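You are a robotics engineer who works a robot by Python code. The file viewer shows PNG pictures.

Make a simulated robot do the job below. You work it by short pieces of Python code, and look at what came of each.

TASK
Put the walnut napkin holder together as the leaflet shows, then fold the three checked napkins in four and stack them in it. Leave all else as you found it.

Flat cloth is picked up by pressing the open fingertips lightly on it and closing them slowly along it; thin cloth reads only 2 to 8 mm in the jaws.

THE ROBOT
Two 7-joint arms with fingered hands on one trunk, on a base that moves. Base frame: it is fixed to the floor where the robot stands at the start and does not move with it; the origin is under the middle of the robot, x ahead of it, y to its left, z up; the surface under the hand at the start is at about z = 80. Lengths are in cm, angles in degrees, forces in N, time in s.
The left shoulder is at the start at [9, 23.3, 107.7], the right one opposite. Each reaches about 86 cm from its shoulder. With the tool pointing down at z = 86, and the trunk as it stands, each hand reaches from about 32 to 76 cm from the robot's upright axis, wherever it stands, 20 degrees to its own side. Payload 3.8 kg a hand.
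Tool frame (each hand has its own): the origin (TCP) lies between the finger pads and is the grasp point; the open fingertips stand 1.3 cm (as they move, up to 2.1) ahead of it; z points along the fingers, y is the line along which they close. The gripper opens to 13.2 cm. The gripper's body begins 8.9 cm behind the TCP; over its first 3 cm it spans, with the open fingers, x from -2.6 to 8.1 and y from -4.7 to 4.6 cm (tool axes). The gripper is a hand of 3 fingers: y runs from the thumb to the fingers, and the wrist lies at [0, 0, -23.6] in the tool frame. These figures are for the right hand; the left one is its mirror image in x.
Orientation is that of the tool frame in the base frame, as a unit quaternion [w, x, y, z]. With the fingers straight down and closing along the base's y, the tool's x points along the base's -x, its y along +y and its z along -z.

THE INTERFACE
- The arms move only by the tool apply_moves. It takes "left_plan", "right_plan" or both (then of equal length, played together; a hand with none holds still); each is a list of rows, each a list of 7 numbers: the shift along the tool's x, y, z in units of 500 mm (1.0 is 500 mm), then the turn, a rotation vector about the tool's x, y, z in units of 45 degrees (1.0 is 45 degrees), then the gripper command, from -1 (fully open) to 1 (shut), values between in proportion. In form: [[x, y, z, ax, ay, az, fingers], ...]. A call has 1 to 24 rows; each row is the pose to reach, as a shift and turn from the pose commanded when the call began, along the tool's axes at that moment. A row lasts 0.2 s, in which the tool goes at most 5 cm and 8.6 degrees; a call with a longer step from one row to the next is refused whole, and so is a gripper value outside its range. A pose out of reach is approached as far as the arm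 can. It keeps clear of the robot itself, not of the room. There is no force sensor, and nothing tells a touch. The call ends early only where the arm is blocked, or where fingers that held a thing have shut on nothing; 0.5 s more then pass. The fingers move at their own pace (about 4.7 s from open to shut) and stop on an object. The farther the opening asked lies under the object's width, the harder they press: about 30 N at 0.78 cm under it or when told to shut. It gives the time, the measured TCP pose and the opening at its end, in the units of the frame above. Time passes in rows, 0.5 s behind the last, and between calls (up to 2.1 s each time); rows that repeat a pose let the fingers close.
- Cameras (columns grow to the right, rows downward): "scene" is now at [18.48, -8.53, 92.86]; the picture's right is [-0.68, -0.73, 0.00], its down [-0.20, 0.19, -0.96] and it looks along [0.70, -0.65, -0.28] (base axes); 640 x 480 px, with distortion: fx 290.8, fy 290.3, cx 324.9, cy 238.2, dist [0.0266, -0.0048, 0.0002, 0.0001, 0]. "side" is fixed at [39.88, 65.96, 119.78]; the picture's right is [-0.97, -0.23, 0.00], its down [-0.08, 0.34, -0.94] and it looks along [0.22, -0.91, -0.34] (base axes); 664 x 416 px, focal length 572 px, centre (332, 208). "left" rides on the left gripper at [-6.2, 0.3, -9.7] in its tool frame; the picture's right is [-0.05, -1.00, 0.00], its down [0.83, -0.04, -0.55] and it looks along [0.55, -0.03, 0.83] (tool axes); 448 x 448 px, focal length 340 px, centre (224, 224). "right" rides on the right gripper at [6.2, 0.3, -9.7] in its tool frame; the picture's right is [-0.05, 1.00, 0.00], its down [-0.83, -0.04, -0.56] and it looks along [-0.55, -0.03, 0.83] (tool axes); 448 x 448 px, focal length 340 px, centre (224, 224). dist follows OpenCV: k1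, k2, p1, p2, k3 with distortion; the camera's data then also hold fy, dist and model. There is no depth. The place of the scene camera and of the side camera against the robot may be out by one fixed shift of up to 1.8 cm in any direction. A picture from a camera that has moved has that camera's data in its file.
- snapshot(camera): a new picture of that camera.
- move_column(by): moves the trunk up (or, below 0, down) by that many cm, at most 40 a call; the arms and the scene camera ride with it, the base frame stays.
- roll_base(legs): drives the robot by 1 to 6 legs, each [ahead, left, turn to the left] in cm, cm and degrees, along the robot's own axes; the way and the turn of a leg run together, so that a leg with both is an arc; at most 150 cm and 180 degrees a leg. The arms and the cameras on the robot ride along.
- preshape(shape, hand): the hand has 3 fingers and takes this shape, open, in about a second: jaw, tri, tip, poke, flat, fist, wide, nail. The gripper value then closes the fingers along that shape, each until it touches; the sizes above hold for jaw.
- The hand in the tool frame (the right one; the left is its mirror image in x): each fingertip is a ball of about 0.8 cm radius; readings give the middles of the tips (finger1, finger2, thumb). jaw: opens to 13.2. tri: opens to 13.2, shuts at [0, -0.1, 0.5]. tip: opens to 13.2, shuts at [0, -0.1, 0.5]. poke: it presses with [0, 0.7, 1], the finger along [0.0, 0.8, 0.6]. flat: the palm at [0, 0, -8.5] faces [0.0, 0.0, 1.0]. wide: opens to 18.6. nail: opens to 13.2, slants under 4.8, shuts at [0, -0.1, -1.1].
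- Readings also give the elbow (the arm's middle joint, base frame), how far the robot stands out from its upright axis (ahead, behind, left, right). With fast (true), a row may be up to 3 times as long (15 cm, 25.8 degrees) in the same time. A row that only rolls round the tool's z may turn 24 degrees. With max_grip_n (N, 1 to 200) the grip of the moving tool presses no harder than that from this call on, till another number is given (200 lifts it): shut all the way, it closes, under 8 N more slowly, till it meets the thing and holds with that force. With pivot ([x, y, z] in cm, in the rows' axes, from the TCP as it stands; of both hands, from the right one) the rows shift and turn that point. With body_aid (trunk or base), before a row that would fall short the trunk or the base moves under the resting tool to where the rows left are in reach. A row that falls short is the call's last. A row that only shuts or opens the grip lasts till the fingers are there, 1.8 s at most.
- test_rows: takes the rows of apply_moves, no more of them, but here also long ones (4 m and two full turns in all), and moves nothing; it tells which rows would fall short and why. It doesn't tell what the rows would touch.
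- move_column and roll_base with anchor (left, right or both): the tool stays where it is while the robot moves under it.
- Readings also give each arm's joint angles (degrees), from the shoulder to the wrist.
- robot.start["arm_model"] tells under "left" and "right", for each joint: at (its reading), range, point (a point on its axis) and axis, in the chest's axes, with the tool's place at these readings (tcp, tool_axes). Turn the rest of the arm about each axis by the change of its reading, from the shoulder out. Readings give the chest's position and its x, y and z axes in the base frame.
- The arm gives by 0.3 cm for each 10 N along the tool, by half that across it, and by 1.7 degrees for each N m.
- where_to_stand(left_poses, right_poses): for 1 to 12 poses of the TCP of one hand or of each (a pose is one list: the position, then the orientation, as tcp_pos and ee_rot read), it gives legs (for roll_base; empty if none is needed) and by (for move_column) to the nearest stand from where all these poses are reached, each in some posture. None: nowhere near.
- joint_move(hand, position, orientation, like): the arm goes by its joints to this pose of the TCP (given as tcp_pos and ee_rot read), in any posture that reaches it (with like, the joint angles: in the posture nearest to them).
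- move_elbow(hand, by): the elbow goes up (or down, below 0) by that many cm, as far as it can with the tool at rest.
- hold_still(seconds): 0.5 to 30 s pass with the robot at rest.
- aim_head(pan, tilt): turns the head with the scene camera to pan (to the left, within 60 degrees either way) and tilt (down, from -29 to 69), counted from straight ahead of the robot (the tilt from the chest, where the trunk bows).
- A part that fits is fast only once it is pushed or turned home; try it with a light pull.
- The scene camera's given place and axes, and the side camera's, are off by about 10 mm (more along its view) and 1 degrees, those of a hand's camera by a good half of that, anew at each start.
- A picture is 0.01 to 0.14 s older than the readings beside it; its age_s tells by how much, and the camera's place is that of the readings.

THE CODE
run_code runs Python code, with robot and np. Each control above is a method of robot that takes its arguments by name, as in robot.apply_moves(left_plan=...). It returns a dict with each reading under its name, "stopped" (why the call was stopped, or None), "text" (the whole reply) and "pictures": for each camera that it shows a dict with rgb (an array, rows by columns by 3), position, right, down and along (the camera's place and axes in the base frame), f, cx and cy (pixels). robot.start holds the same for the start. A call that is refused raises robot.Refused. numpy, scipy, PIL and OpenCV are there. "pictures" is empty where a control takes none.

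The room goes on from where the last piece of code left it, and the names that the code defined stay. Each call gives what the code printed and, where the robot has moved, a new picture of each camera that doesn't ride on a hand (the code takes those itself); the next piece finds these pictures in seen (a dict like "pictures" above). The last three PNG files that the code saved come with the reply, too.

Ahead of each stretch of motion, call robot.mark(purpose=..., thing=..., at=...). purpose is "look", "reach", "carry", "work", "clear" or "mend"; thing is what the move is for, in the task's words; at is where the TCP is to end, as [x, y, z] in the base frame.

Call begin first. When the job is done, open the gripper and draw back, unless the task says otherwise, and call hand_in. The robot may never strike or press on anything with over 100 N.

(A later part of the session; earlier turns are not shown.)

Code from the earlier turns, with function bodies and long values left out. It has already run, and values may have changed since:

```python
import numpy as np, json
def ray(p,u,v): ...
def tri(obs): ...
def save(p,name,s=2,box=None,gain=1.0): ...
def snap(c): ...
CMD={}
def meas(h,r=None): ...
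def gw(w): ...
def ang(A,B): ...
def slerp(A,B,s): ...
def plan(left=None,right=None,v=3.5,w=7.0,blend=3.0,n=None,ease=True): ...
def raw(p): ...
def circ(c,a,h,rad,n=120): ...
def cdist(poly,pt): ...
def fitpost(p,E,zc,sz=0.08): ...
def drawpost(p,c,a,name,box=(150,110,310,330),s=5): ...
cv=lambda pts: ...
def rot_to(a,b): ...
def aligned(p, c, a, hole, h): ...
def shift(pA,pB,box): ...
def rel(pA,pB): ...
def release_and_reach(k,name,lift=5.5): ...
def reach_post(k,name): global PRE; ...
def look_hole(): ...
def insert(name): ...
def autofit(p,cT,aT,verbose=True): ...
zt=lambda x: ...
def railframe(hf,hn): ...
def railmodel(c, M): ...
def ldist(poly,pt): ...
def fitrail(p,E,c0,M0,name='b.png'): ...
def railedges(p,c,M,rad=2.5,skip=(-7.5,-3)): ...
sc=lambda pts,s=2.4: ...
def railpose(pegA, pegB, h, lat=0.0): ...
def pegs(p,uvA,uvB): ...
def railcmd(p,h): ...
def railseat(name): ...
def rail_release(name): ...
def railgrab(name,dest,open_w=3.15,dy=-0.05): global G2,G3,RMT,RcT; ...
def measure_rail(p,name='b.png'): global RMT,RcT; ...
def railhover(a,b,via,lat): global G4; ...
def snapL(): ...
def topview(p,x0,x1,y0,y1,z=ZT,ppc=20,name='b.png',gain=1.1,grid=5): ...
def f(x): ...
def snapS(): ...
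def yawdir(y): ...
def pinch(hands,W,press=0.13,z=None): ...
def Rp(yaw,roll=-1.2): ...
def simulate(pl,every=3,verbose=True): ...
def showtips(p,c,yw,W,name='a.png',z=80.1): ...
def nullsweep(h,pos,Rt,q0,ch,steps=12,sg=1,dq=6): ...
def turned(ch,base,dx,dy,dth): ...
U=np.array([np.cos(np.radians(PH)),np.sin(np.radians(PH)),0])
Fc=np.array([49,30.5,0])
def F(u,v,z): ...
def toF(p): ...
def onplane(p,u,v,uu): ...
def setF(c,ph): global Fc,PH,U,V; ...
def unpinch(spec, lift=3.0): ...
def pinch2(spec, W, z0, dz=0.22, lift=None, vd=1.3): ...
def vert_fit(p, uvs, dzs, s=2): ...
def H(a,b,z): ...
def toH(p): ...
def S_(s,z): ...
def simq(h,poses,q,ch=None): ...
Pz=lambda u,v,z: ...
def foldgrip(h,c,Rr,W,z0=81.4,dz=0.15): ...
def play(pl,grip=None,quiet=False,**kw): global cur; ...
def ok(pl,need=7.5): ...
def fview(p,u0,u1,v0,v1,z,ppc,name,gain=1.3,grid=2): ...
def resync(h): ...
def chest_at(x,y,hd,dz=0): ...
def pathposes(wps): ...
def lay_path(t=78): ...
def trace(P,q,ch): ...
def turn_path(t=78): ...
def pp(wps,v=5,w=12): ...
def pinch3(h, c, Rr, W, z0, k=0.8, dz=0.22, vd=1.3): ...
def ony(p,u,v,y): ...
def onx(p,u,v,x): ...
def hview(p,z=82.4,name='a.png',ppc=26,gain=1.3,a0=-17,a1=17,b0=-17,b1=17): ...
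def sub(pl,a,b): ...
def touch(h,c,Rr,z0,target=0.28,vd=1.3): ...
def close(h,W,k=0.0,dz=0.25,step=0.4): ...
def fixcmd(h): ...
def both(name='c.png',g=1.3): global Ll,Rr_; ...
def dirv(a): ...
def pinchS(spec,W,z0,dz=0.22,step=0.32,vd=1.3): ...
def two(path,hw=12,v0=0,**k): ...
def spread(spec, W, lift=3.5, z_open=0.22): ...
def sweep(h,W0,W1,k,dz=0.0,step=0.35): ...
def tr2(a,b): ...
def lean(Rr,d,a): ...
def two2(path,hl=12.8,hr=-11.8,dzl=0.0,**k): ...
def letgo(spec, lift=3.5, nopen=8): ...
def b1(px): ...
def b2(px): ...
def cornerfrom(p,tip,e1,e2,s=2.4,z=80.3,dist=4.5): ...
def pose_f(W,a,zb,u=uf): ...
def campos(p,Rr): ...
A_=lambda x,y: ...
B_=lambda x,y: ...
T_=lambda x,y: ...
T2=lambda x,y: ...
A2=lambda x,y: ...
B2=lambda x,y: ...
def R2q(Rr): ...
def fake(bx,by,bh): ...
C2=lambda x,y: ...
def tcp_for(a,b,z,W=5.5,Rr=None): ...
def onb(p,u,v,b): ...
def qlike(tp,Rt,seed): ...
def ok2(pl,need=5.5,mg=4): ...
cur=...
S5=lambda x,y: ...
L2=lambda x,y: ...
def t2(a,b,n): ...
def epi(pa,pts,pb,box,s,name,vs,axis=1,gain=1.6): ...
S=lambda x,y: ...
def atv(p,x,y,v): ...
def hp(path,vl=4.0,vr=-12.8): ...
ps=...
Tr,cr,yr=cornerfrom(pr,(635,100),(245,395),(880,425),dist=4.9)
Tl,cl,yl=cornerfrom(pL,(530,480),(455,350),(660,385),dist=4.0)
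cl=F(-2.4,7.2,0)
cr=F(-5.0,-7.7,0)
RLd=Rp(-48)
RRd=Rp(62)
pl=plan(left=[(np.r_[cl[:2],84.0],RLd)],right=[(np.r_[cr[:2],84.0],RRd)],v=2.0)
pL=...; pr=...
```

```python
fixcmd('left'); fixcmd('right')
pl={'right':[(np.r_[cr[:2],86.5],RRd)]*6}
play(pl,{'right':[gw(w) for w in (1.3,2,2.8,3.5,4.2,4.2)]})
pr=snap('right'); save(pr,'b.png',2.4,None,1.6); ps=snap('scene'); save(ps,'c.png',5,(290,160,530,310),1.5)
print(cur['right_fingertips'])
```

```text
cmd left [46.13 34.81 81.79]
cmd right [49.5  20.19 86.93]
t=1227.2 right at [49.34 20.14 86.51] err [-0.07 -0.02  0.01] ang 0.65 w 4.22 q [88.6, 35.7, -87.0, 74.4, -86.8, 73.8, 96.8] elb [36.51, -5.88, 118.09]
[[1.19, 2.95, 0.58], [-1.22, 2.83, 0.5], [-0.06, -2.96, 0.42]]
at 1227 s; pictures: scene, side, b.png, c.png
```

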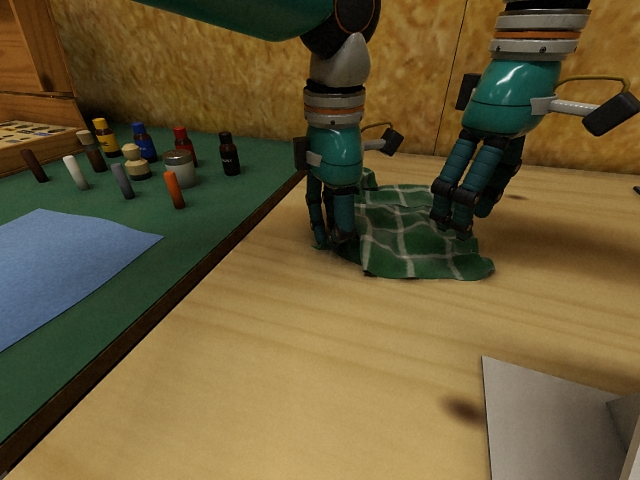

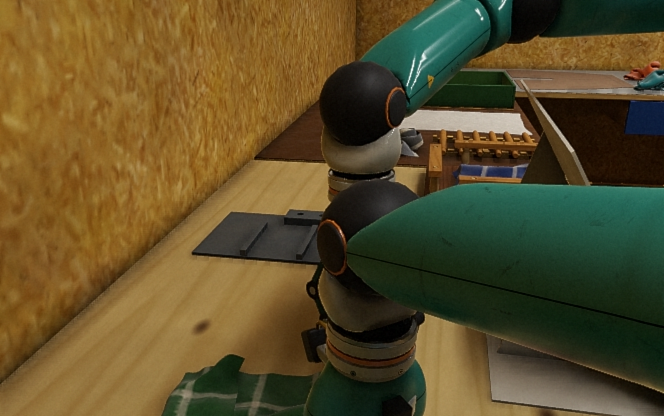

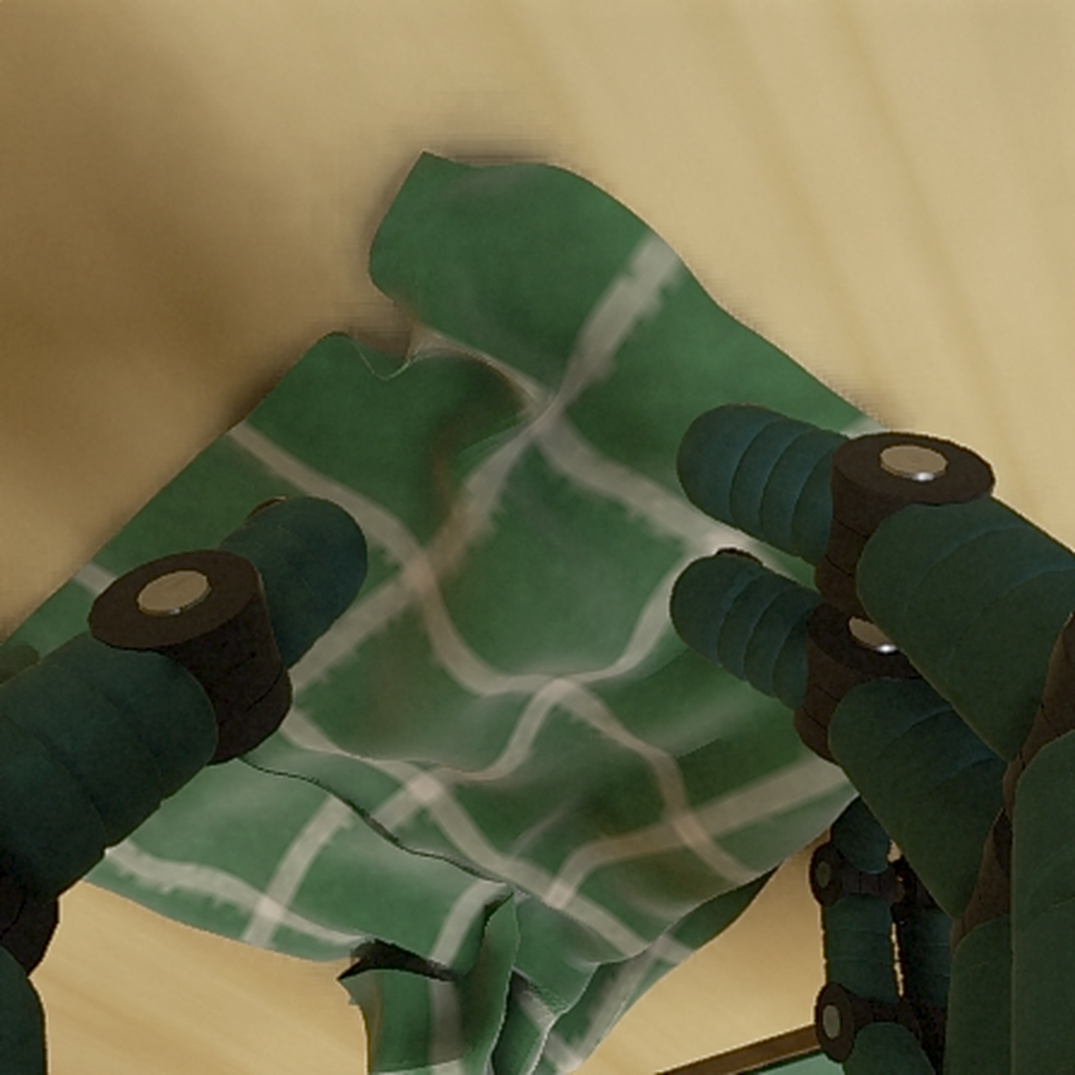

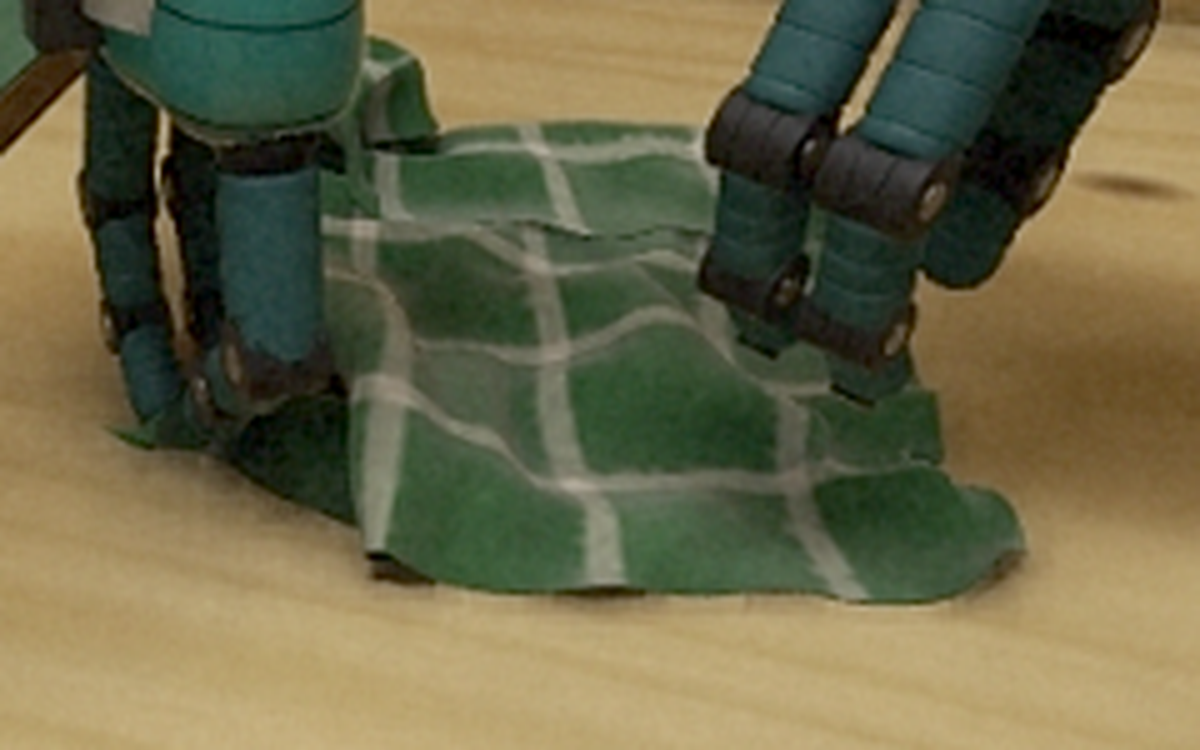

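```python
S=lambda x,y:(290+x/5,160+y/5)
for a,b,n in [((1025,548),(425,152),'C3'),((790,482),(545,408),'cross'),((935,465),(412,352),'hump edge'),((938,392),(335,335),'hump2'),((845,597),(665,240),'stripe/bottom'),((790,390),(420,565),'cross2')]:
    X,e=tri([(ps,*S(*a)),(pr,b[0]/2.4,b[1]/2.4)]); print(n,toF(X),e)
fview(pr,-12,4,-16,0,80.8,55,'a.png',1.7,grid=1)
save(pr,'b.png',7,(120,50,270,200),1.8)
print(meas('left')[0],CMD['left'][0])
```

```text
C3 [ -7.4 -11.7  81.6] [0.16, 0.16]
cross [-4.8 -7.3 81.5] [0.13, 0.13]
hump edge [ -4.9 -10.3  82.3] [0.43, 0.43]
hump2 [ -4.1 -11.   83.3] [0.36, 0.36]
stripe/bottom [-8.5 -7.3 81.1] [0.08, 0.08]
cross2 [-1.4 -7.9 82.5] [0.7, 0.7]
[46.11 34.87 81.15] [46.13 34.81 81.79]
at 1227 s; pictures: a.png, b.png
```

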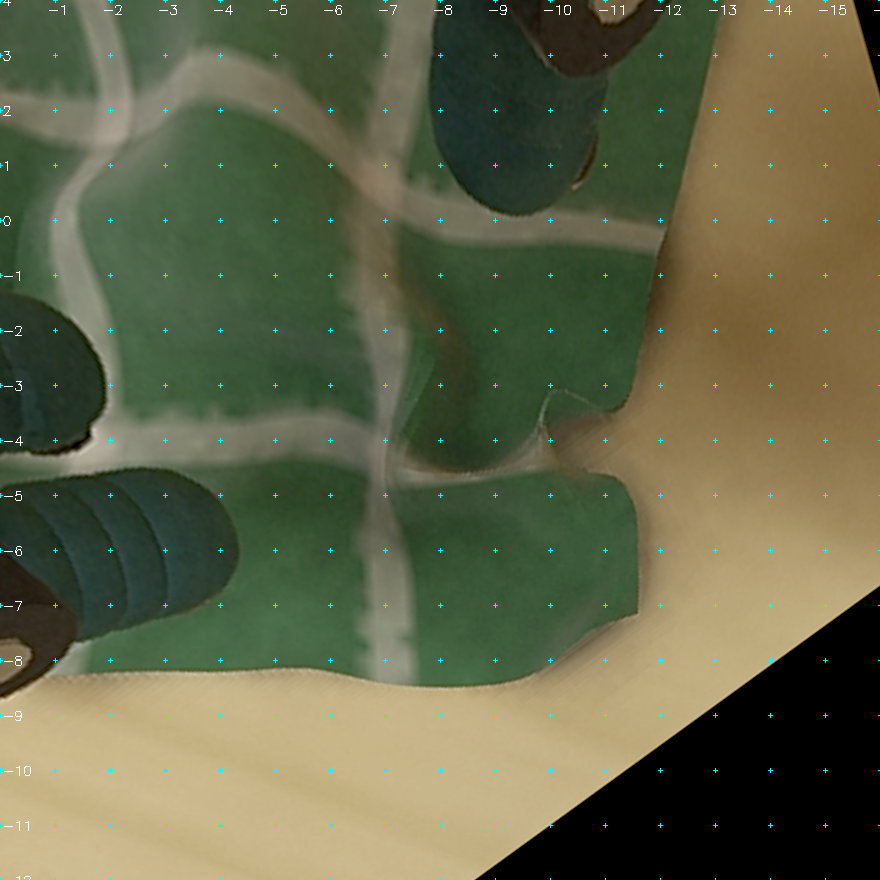

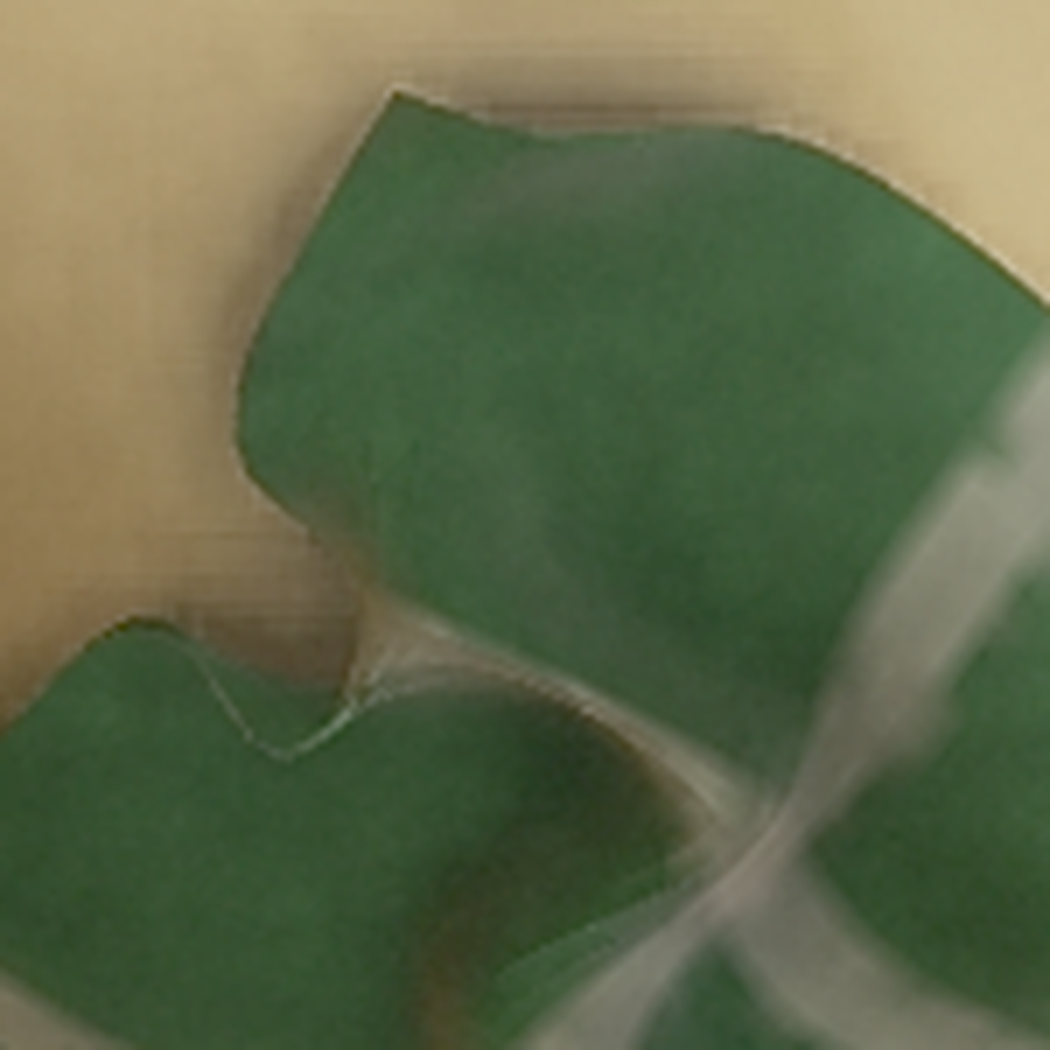

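```python
cr=F(-4.4,-8.9,0); RRd=Rp(108)
pl=plan(left=[(F(-2.4,8.2,84.0),Rp(-30))],right=[(np.r_[cr[:2],84.5],RRd)],v=2.0)
if ok2(pl):
    robot.mark(purpose='reach',thing='green napkin corner',at=list(F(-4.4,-8.9,81)))
    play(pl)
    er=meas('right')[0][2]-84.5; print(er)
    pr=snap('right'); showtips(pr,cr,108,4.2,'a.png',80.5)
```

```text
left end q [ 82.  32. -79.  73. -98.  79. -75.] elbow [ 23.  54. 114.] wrist [ 45.  35. 108.] min clear [37.9 24.1 24.1] margin 36 ik err 0.0
right end q [ 87.  34. -87.  69. -87.  74.  47.] elbow [ 36.  -5. 117.] wrist [ 51.  19. 108.] min clear [ 9.6 10.5 19.5] margin 41 ik err 0.01
t=1229.8 left at [45.61 35.84 84.05] err [0.02 0.03 0.05] ang 0.44 w 0.68 q [81.7, 32.5, -79.0, 74.0, -98.0, 78.5, -74.3] elb [22.69, 53.99, 113.98]
t=1229.8 right at [50.43 19.33 84.52] err [0.   0.04 0.02] ang 0.83 w 4.22 q [86.5, 34.4, -86.9, 70.6, -88.3, 73.4, 48.0] elb [36.38, -5.61, 116.6]
0.01999999999999602
at 1230 s; pictures: scene, side, a.png
```

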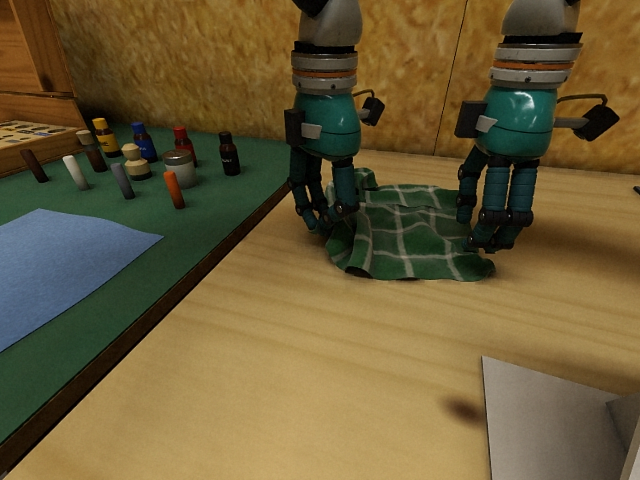

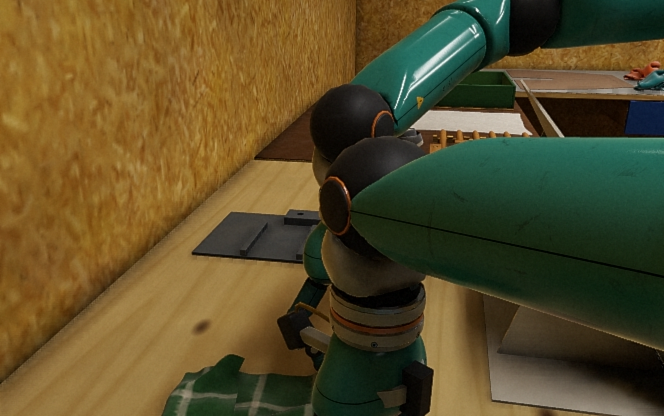

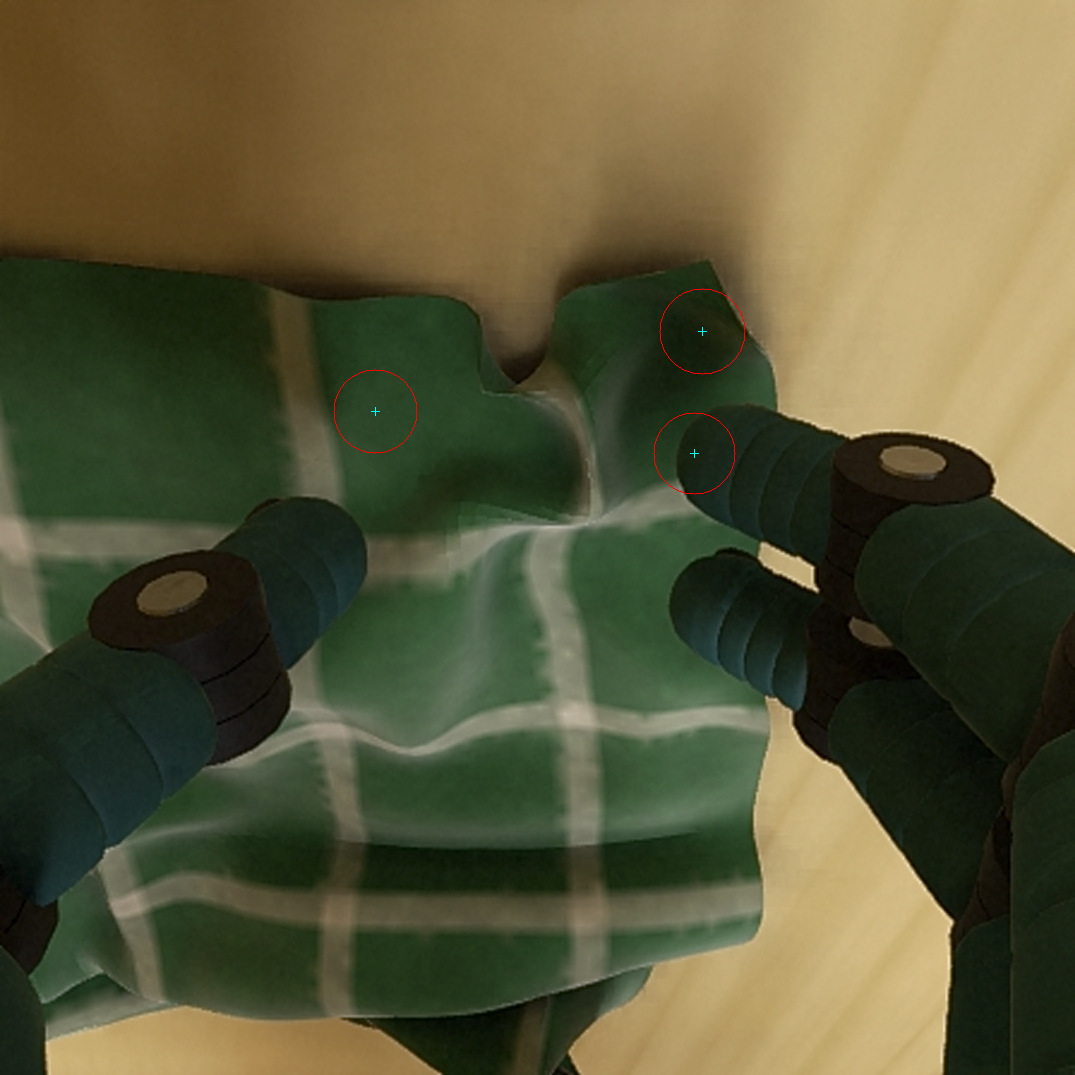

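```python
cr=F(-4.4,-8.6,0)
pinchS({'right':(cr,RRd)},4.2,{'right':81.2},dz=0.2)
pr=snap('right'); save(pr,'b.png',2.4,None,1.6)
```

```text
t=1236.5 right at [50.31 19.64 81.26] err [-0.    0.08  0.26] ang 0.83 w 0.93 q [83.9, 31.7, -87.9, 67.3, -89.8, 71.0, 47.2] elb [36.08, -4.6, 114.71]
right [[1.19, 0.92, 0.33], [-1.18, 0.45, 0.18], [0.06, -0.64, 0.16]]
at 1237 s; pictures: scene, side, b.png
```

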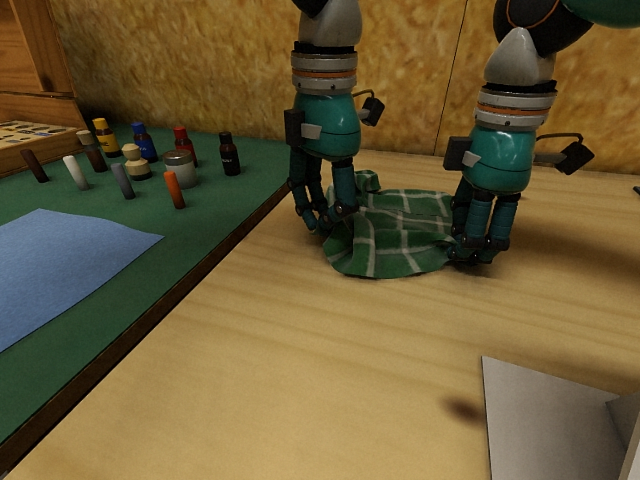

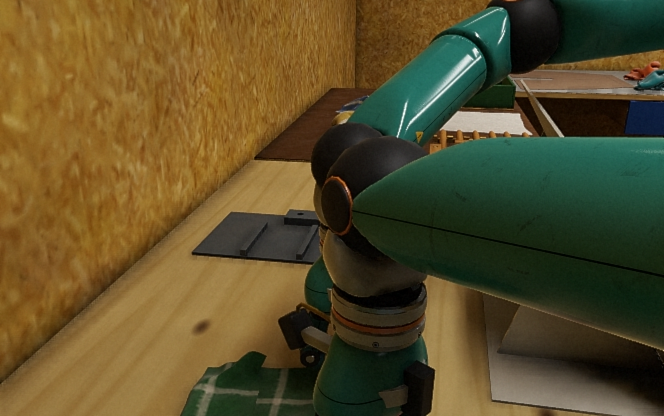

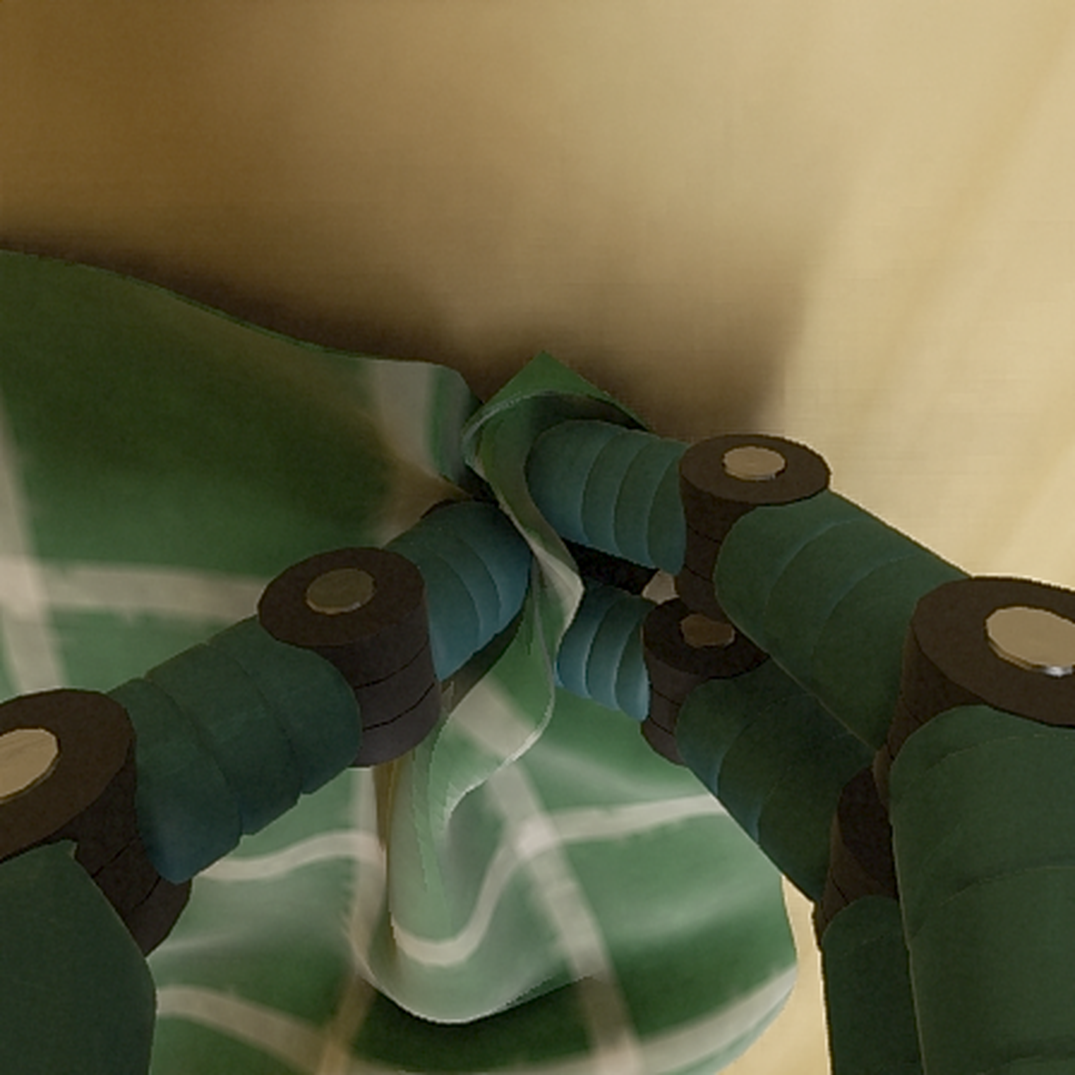

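```python
RL=Rp(-52); RR=Rp(105)
pl=plan(left=[(F(-3,10,90),Rp(-42)),(F(-3,11.3,100),lean(RL,10,6)),(F(-7,11.5,111),lean(RL,10,8))],
        right=[(F(-3.5,-10,89),RR),(F(-3,-11.6,100),lean(RR,35,8)),(F(-7,-12,111),lean(RR,35,12))],v=3.0,blend=3)
if ok2(pl,need=7.5):
    robot.mark(purpose='work',thing='green napkin',at=list(F(-7,-12,111)))
    play(pl)
    ps=snap('scene'); save(ps,'a.png',2,None,1.4); pL=snap('left'); save(pL,'b.png',2,None,1.3); pr=snap('right'); save(pr,'c.png',2,None,1.5)
```

```text
left end q [102.  51. -67.  98. -83.  96. -85.] elbow [ 19.  60. 129.] wrist [ 36.  36. 134.] min clear [39.7 24.6 23.6] margin 19 ik err 0.01
right end q [105.  57. -75.  92. -78.  87.  56.] elbow [ 34. -14. 130.] wrist [ 46.  13. 134.] min clear [ 8.5  9.3 18.7] margin 28 ik err 0.0
t=1243.0 left at [ 40.06  37.15 111.  ] err [-0.   0.1  0. ] ang 0.32 w 0.68 q [101.8, 51.7, -66.1, 98.9, -83.5, 96.9, -84.6] elb [18.71, 59.69, 128.49]
t=1243.0 right at [ 49.17  15.46 111.04] err [-0.08  0.04  0.04] ang 0.63 w 0.85 q [105.7, 57.1, -75.6, 92.8, -78.7, 86.0, 56.9] elb [33.5, -14.61, 130.51]
at 1245 s; pictures: scene, side, a.png, b.png, c.png
```

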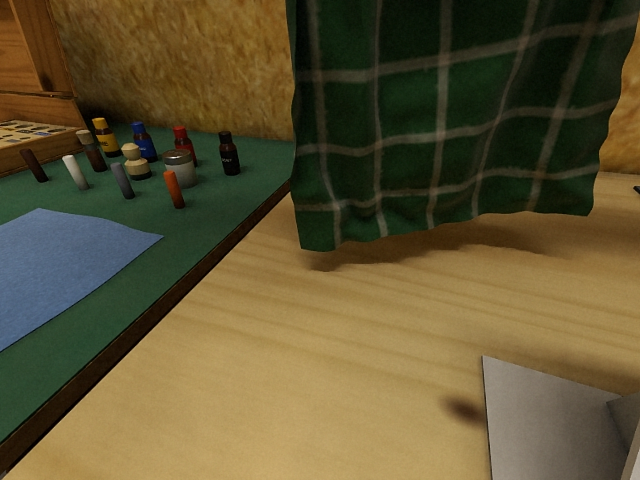

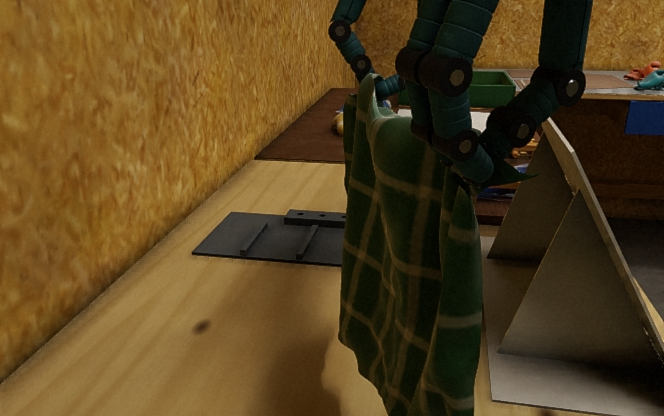

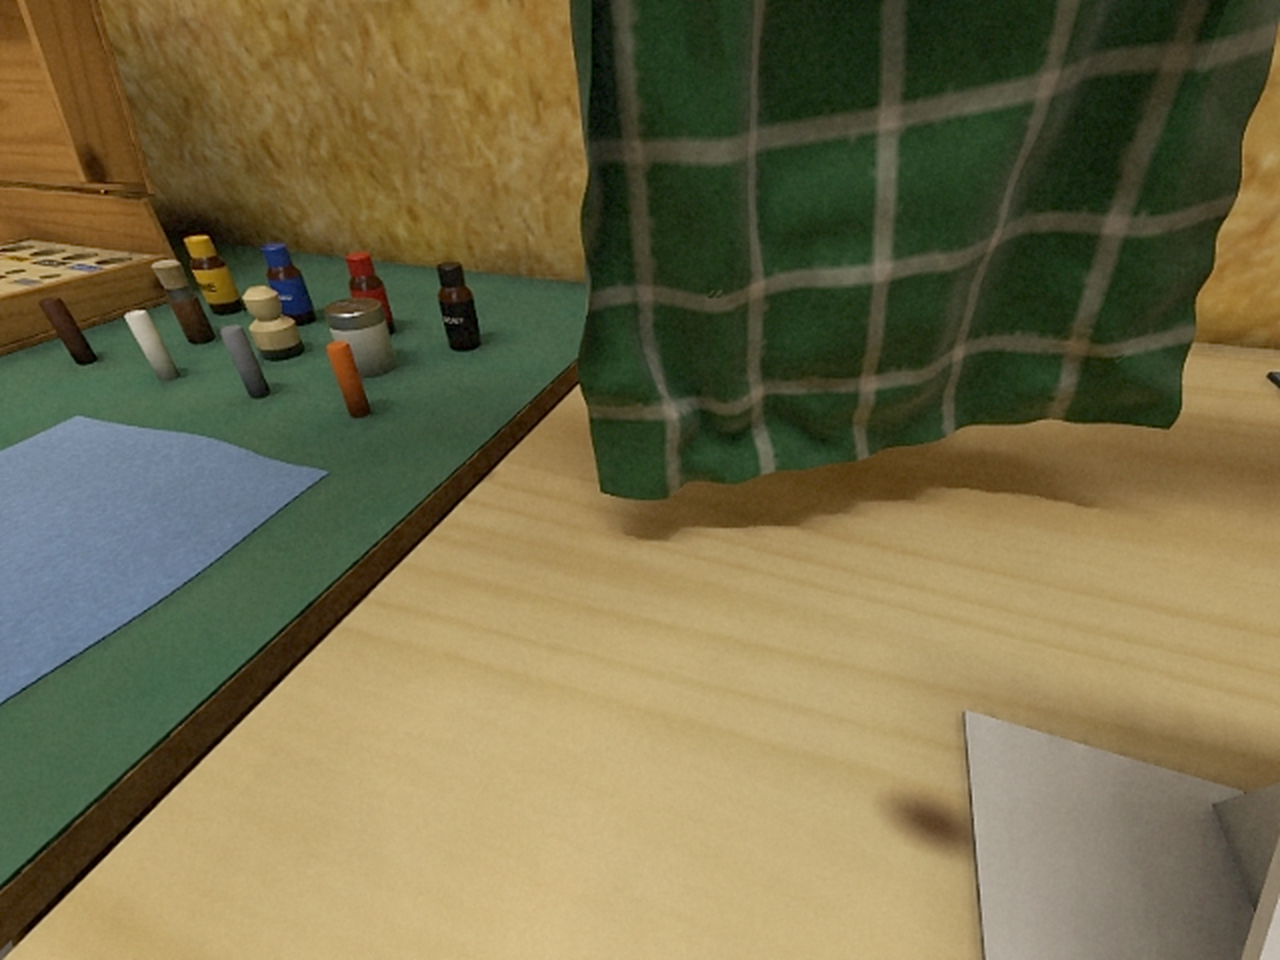

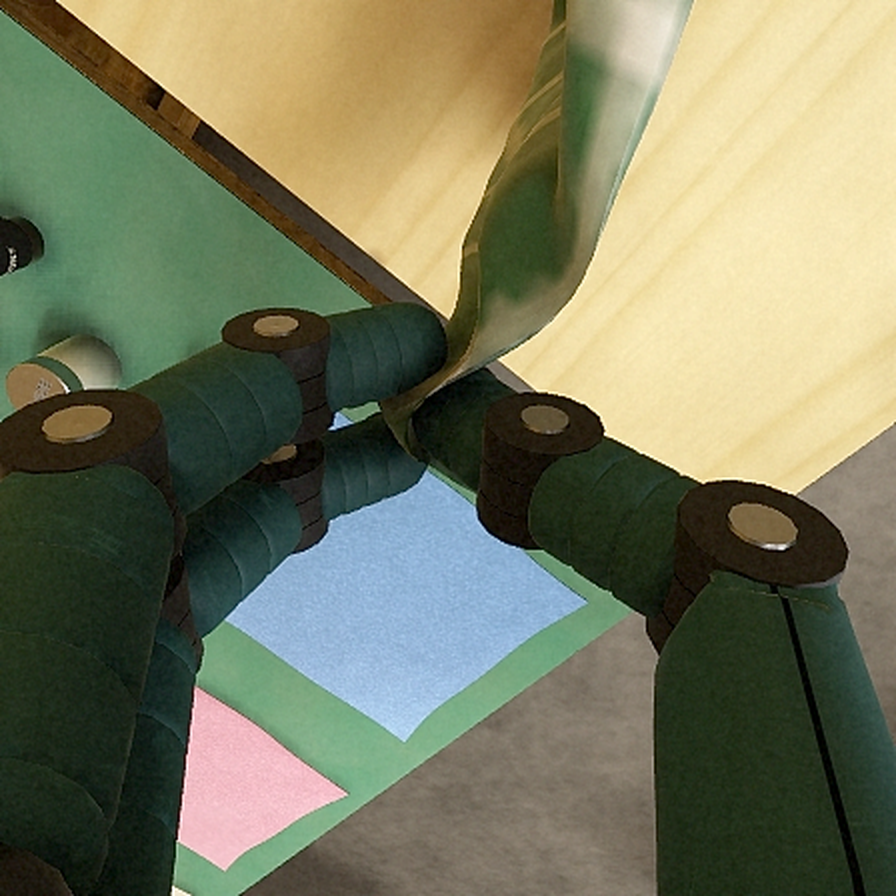

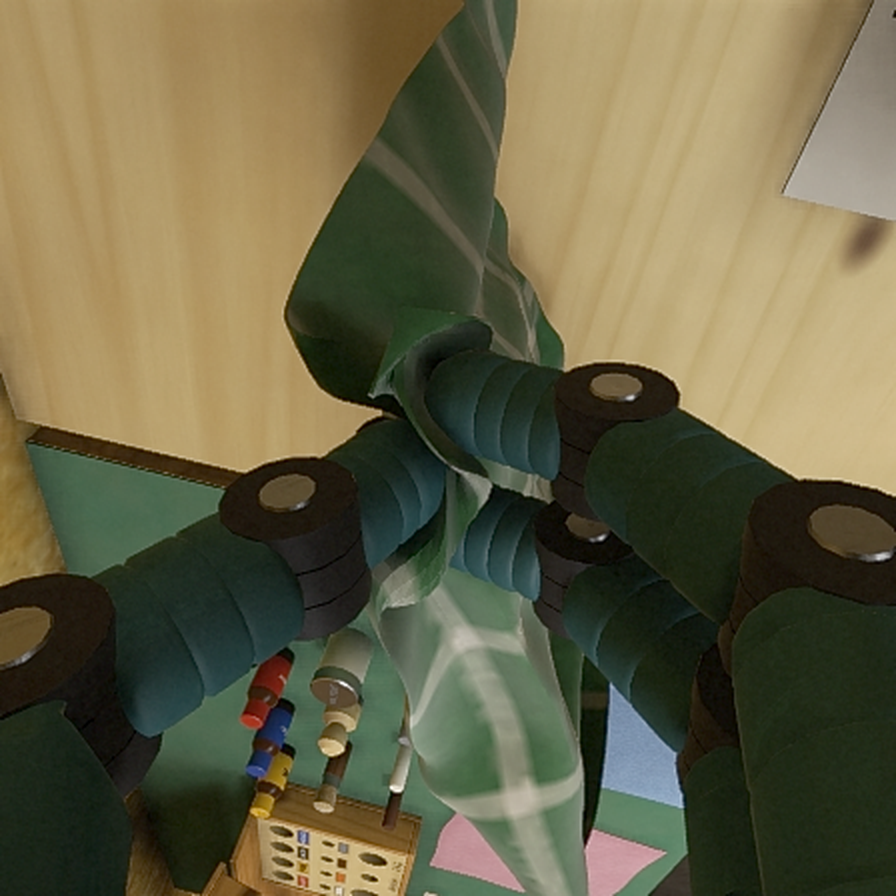

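```python
pS=snap('side'); ps=snap('scene')
X,e=tri([(ps,1172/2,428/2),(pS,340,340)]); print('right bottom',toF(X),e)
def atu(p,x,y,u):
    o,d=ray(p,x,y); return o+((u-(o-Fc)@U)/(d@U))*d
for u in (-10,-8,-6): print(u,[tuple(toF(atu(ps,x/2,y/2,u))) for x,y in ((602,492),(768,470),(862,457),(950,432),(1060,420),(1172,428))])
save(pS,'a.png',3,(280,0,580,416),1.6)
```

```text
right bottom [ -6.1 -17.9  85.9] [2.78, 2.78]
-10 [(np.float64(-10.0), np.float64(10.1), np.float64(86.9)), (np.float64(-10.0), np.float64(2.2), np.float64(88.2)), (np.float64(-10.0), np.float64(-2.1), np.float64(88.9)), (np.float64(-10.0), np.float64(-5.8), np.float64(90.3)), (np.float64(-10.0), np.float64(-10.5), np.float64(90.9)), (np.float64(-10.0), np.float64(-15.6), np.float64(90.4))]
-8 [(np.float64(-8.0), np.float64(10.3), np.float64(85.4)), (np.float64(-8.0), np.float64(1.7), np.float64(86.8)), (np.float64(-8.0), np.float64(-3.0), np.float64(87.6)), (np.float64(-8.0), np.float64(-7.0), np.float64(89.1)), (np.float64(-8.0), np.float64(-12.1), np.float64(89.7)), (np.float64(-8.0), np.float64(-17.6), np.float64(89.2))]
-6 [(np.float64(-6.0), np.float64(10.5), np.float64(83.9)), (np.float64(-6.0), np.float64(1.1), np.float64(85.4)), (np.float64(-6.0), np.float64(-3.9), np.float64(86.2)), (np.float64(-6.0), np.float64(-8.2), np.float64(87.8)), (np.float64(-6.0), np.float64(-13.7), np.float64(88.5)), (np.float64(-6.0), np.float64(-19.7), np.float64(88.0))]
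at 1246 s; pictures: a.png
```

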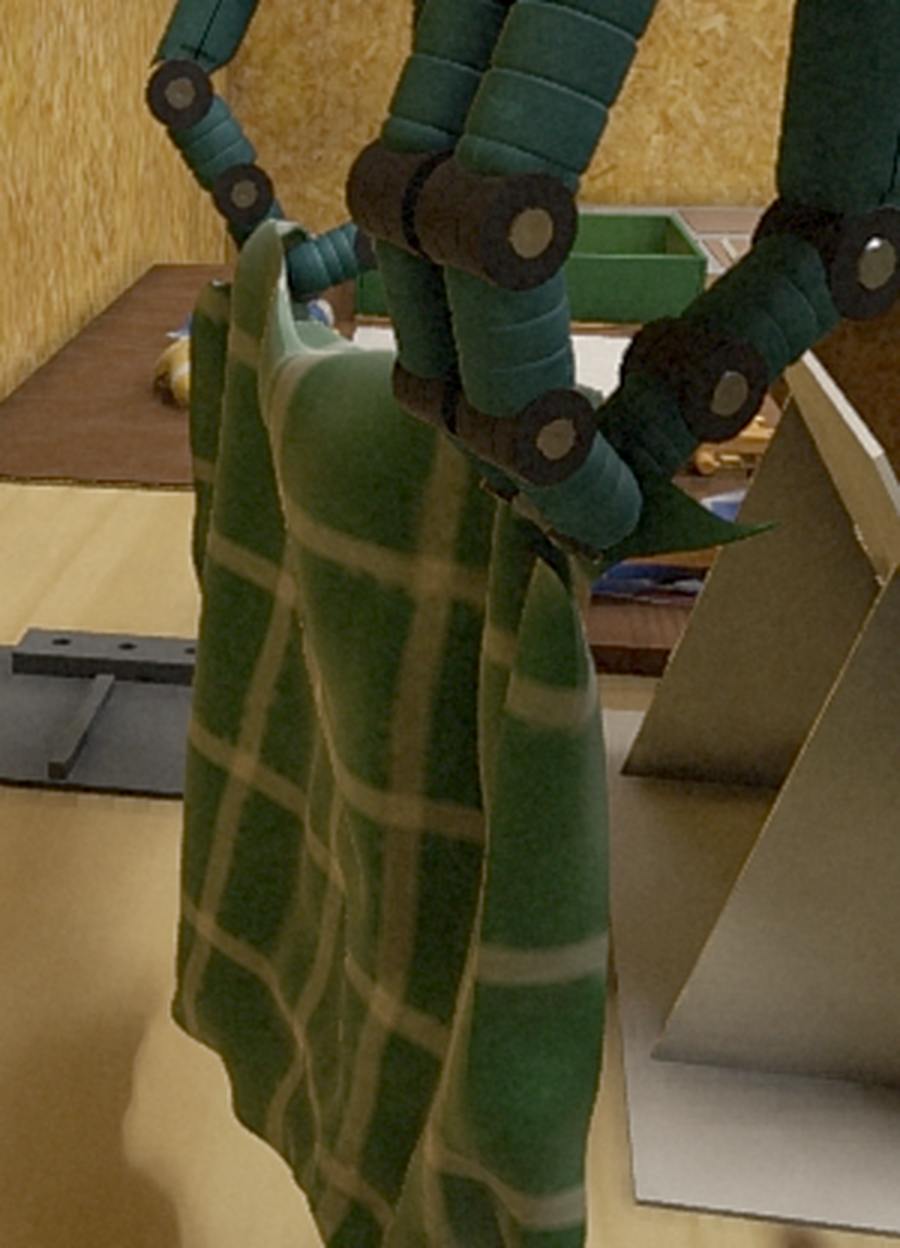

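```python
VL,VR=10.2,-14.0
def two3(pl_,pr_,**k):
    return plan(left=[(F(u,VL,z),lean(RL,10,a)) for u,z,a in pl_],right=[(F(u,VR,z),lean(RR,35,a)) for u,z,a in pr_],**k)
def synced(pl_,pr_,v=2.2,blend=2.0):
    # both hands pass their k-th waypoints together
    from scipy.interpolate import PchipInterpolator
    W={'left':[CMD['left']]+[(F(u,VL if len(w)==0 else w[0],z),lean(RL,10,a)) for u,z,a,*w in pl_],'right':[CMD['right']]+[(F(u,VR if len(w)==0 else w[0],z),lean(RR,35,a)) for u,z,a,*w in pr_]}
    seg=[max(max(np.linalg.norm(W[h][i+1][0]-W[h][i][0])/v,ang(W[h][i+1][1],W[h][i][1])/6) for h in W) for i in range(len(pl_))]
    s=np.r_[0,np.cumsum(seg)]; N=int(np.ceil(s[-1]+1.5)); wt=np.ones(N); wt[0]=0.55; wt[-1]=0.35; wt[-2]=0.7; ss=np.cumsum(wt)/wt.sum()*s[-1]
    out={}
    for h in W:
        f=PchipInterpolator(s,np.array([w[0] for w in W[h]])); o=[]
        for x in ss:
            k=min(np.searchsorted(s,x,side='right')-1,len(seg)-1); o.append((f(min(x,s[-1])),slerp(W[h][k][1],W[h][k+1][1],float(np.clip((x-s[k])/seg[k],0,1)))))
        out[h]=o
    return out
pl=synced([(-13.5,108.3,2),(-13,105.3,2),(-6.5,101,6),(0,97.3,10),(6.5,95.8,16)],[(-13.5,104.5,5),(-13.2,101.5,5),(-7.5,97.2,8),(-1.7,93.8,12),(4.3,92.5,17)])
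print([round(float(np.linalg.norm(a[0]-b[0])),1) for a,b in zip(pl['left'],pl['right'])])
if ok2(pl,need=7.5):
    robot.mark(purpose='work',thing='green napkin, first fold',at=list(pl['right'][-1][0]))
    play(pl)
    ps=snap('scene'); save(ps,'a.png',3,(240,60,640,360),1.4); fview(ps,-18,12,-24,18,80.3,24,'b.png')
```

```text
[23.6, 23.9, 24.2, 24.4, 24.5, 24.5, 24.5, 24.5, 24.5, 24.5, 24.5, 24.5, 24.5, 24.5, 24.5, 24.5, 24.5, 24.5]
left end q [  90.   41.  -75.   77. -103.   77.  -99.] elbow [ 22.  57. 120.] wrist [ 46.  40. 118.] min clear [42.2 26.8 18.1] margin 17 ik err 0.0
right end q [ 90.  41. -82.  67. -91.  66.  43.] elbow [ 36.  -9. 120.] wrist [ 55.  14. 115.] min clear [12.3 13.3 12.9] margin 29 ik err 0.0
t=1250.2 left at [53.1  41.17 95.94] err [0.1  0.04 0.14] ang 0.5 w 0.68 q [89.7, 41.1, -75.4, 76.6, -102.7, 76.2, -99.0] elb [21.8, 56.9, 120.2]
t=1250.2 right at [60.56 18.03 92.66] err [0.13 0.04 0.16] ang 0.91 w 0.85 q [89.0, 41.7, -81.0, 67.8, -92.2, 65.5, 43.0] elb [36.42, -8.91, 119.68]
at 1251 s; pictures: scene, side, a.png, b.png
```

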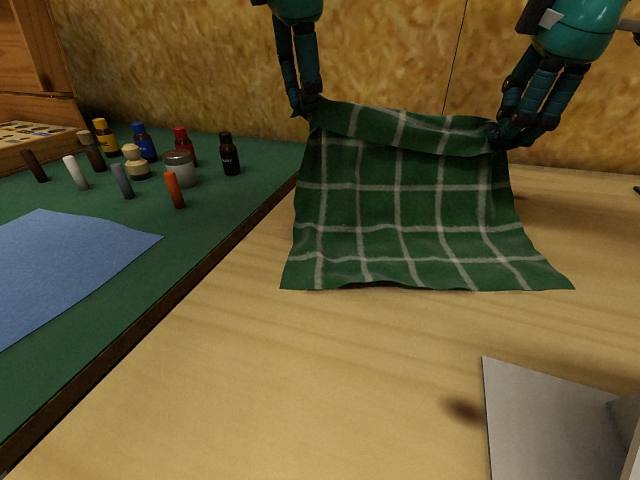

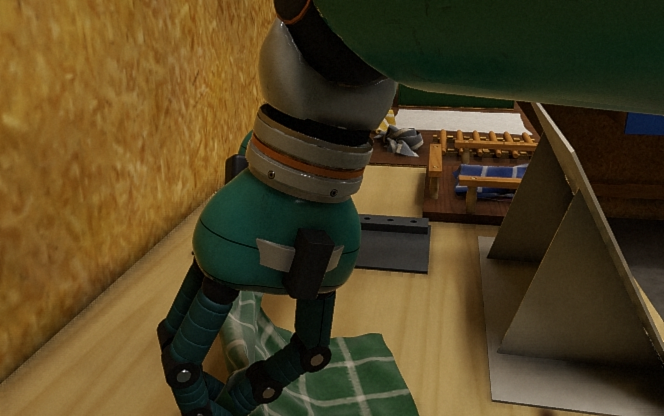

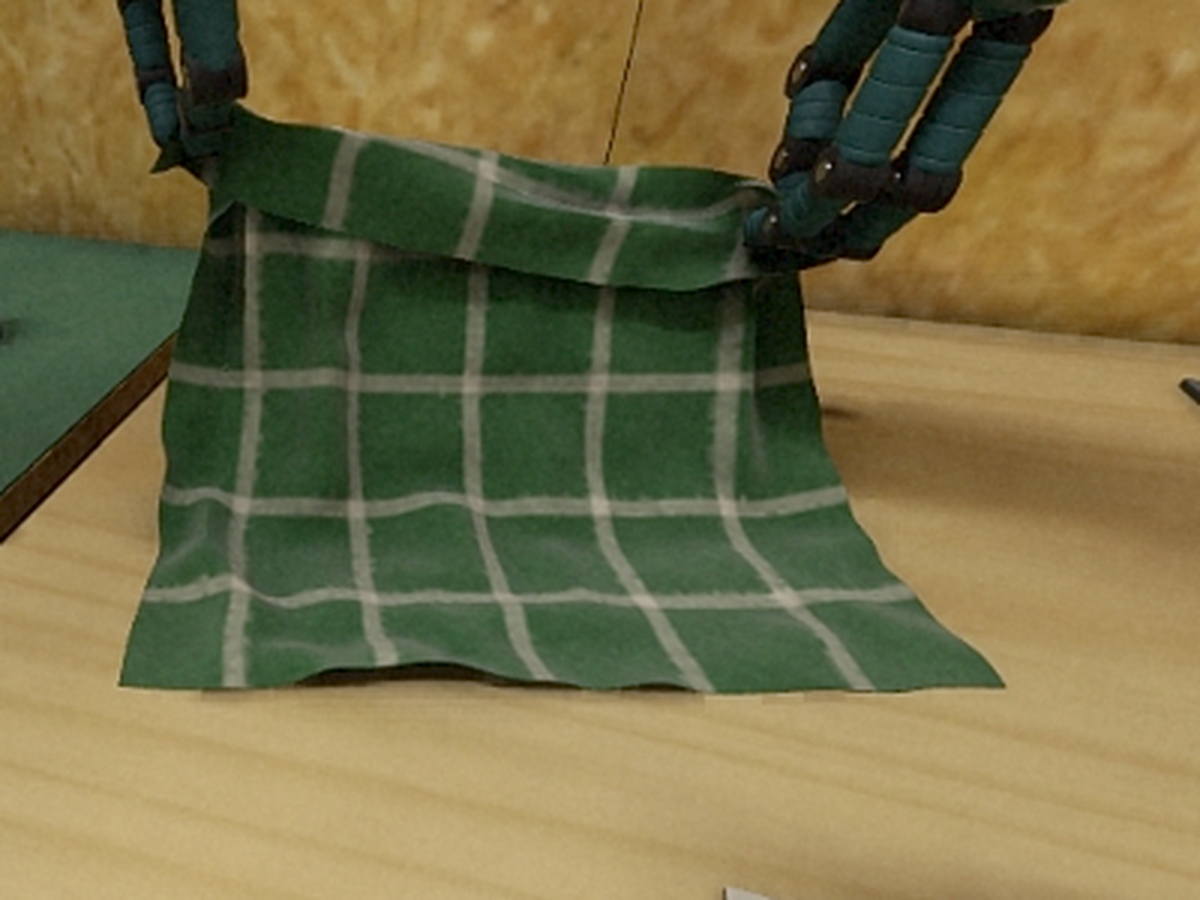

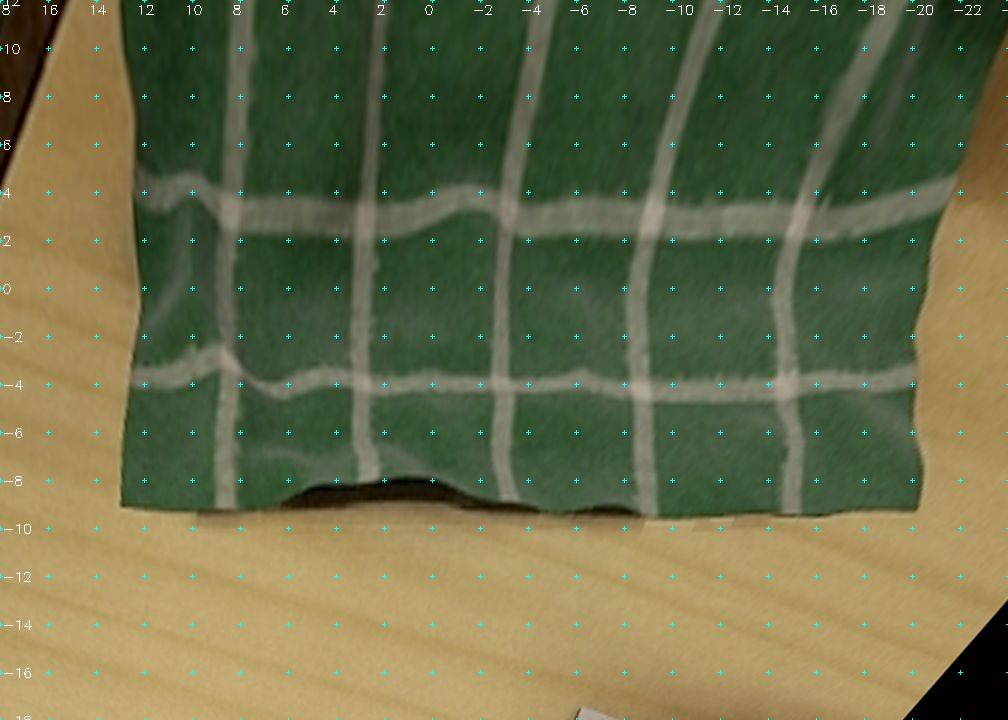

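```python
VL,VR=9.9,-14.3
pl=synced([(7.8,91.8,14),(4,90,8),(-1.5,87.8,3),(-6.8,86.2,-2)],[(6.8,88.6,17),(4,87.6,12),(0,86.6,6),(-4.6,85.8,0)],v=2.0)
if ok2(pl,need=7.5):
    robot.mark(purpose='work',thing='green napkin, first fold',at=list(pl['right'][-1][0]))
    play(pl)
    ps=snap('scene'); save(ps,'a.png',3.5,(260,120,620,330),1.5); pL=snap('left'); save(pL,'b.png',2,None,1.3); pr=snap('right'); save(pr,'c.png',2,None,1.5)
```

```text
left end q [ 81.  39. -78.  88. -96.  81. -89.] elbow [ 21.  57. 115.] wrist [ 41.  35. 110.] min clear [40.4 22.6 22.4] margin 34 ik err 0.01
right end q [ 85.  41. -85.  72. -88.  76.  45.] elbow [ 36.  -9. 117.] wrist [ 53.  14. 109.] min clear [ 9.7 10.6 21.9] margin 39 ik err 0.0
t=1256.5 left at [40.9  35.67 86.21] err [0.03 0.01 0.01] ang 0.53 w 0.68 q [81.6, 39.0, -78.2, 88.2, -96.7, 81.0, -88.6] elb [21.29, 57.1, 115.28]
t=1256.5 right at [52.34 14.34 85.77] err [-0.01  0.1  -0.03] ang 0.78 w 0.85 q [84.8, 41.2, -84.5, 72.9, -88.3, 75.0, 46.1] elb [36.19, -9.5, 117.09]
at 1258 s; pictures: scene, side, a.png, b.png, c.png
```

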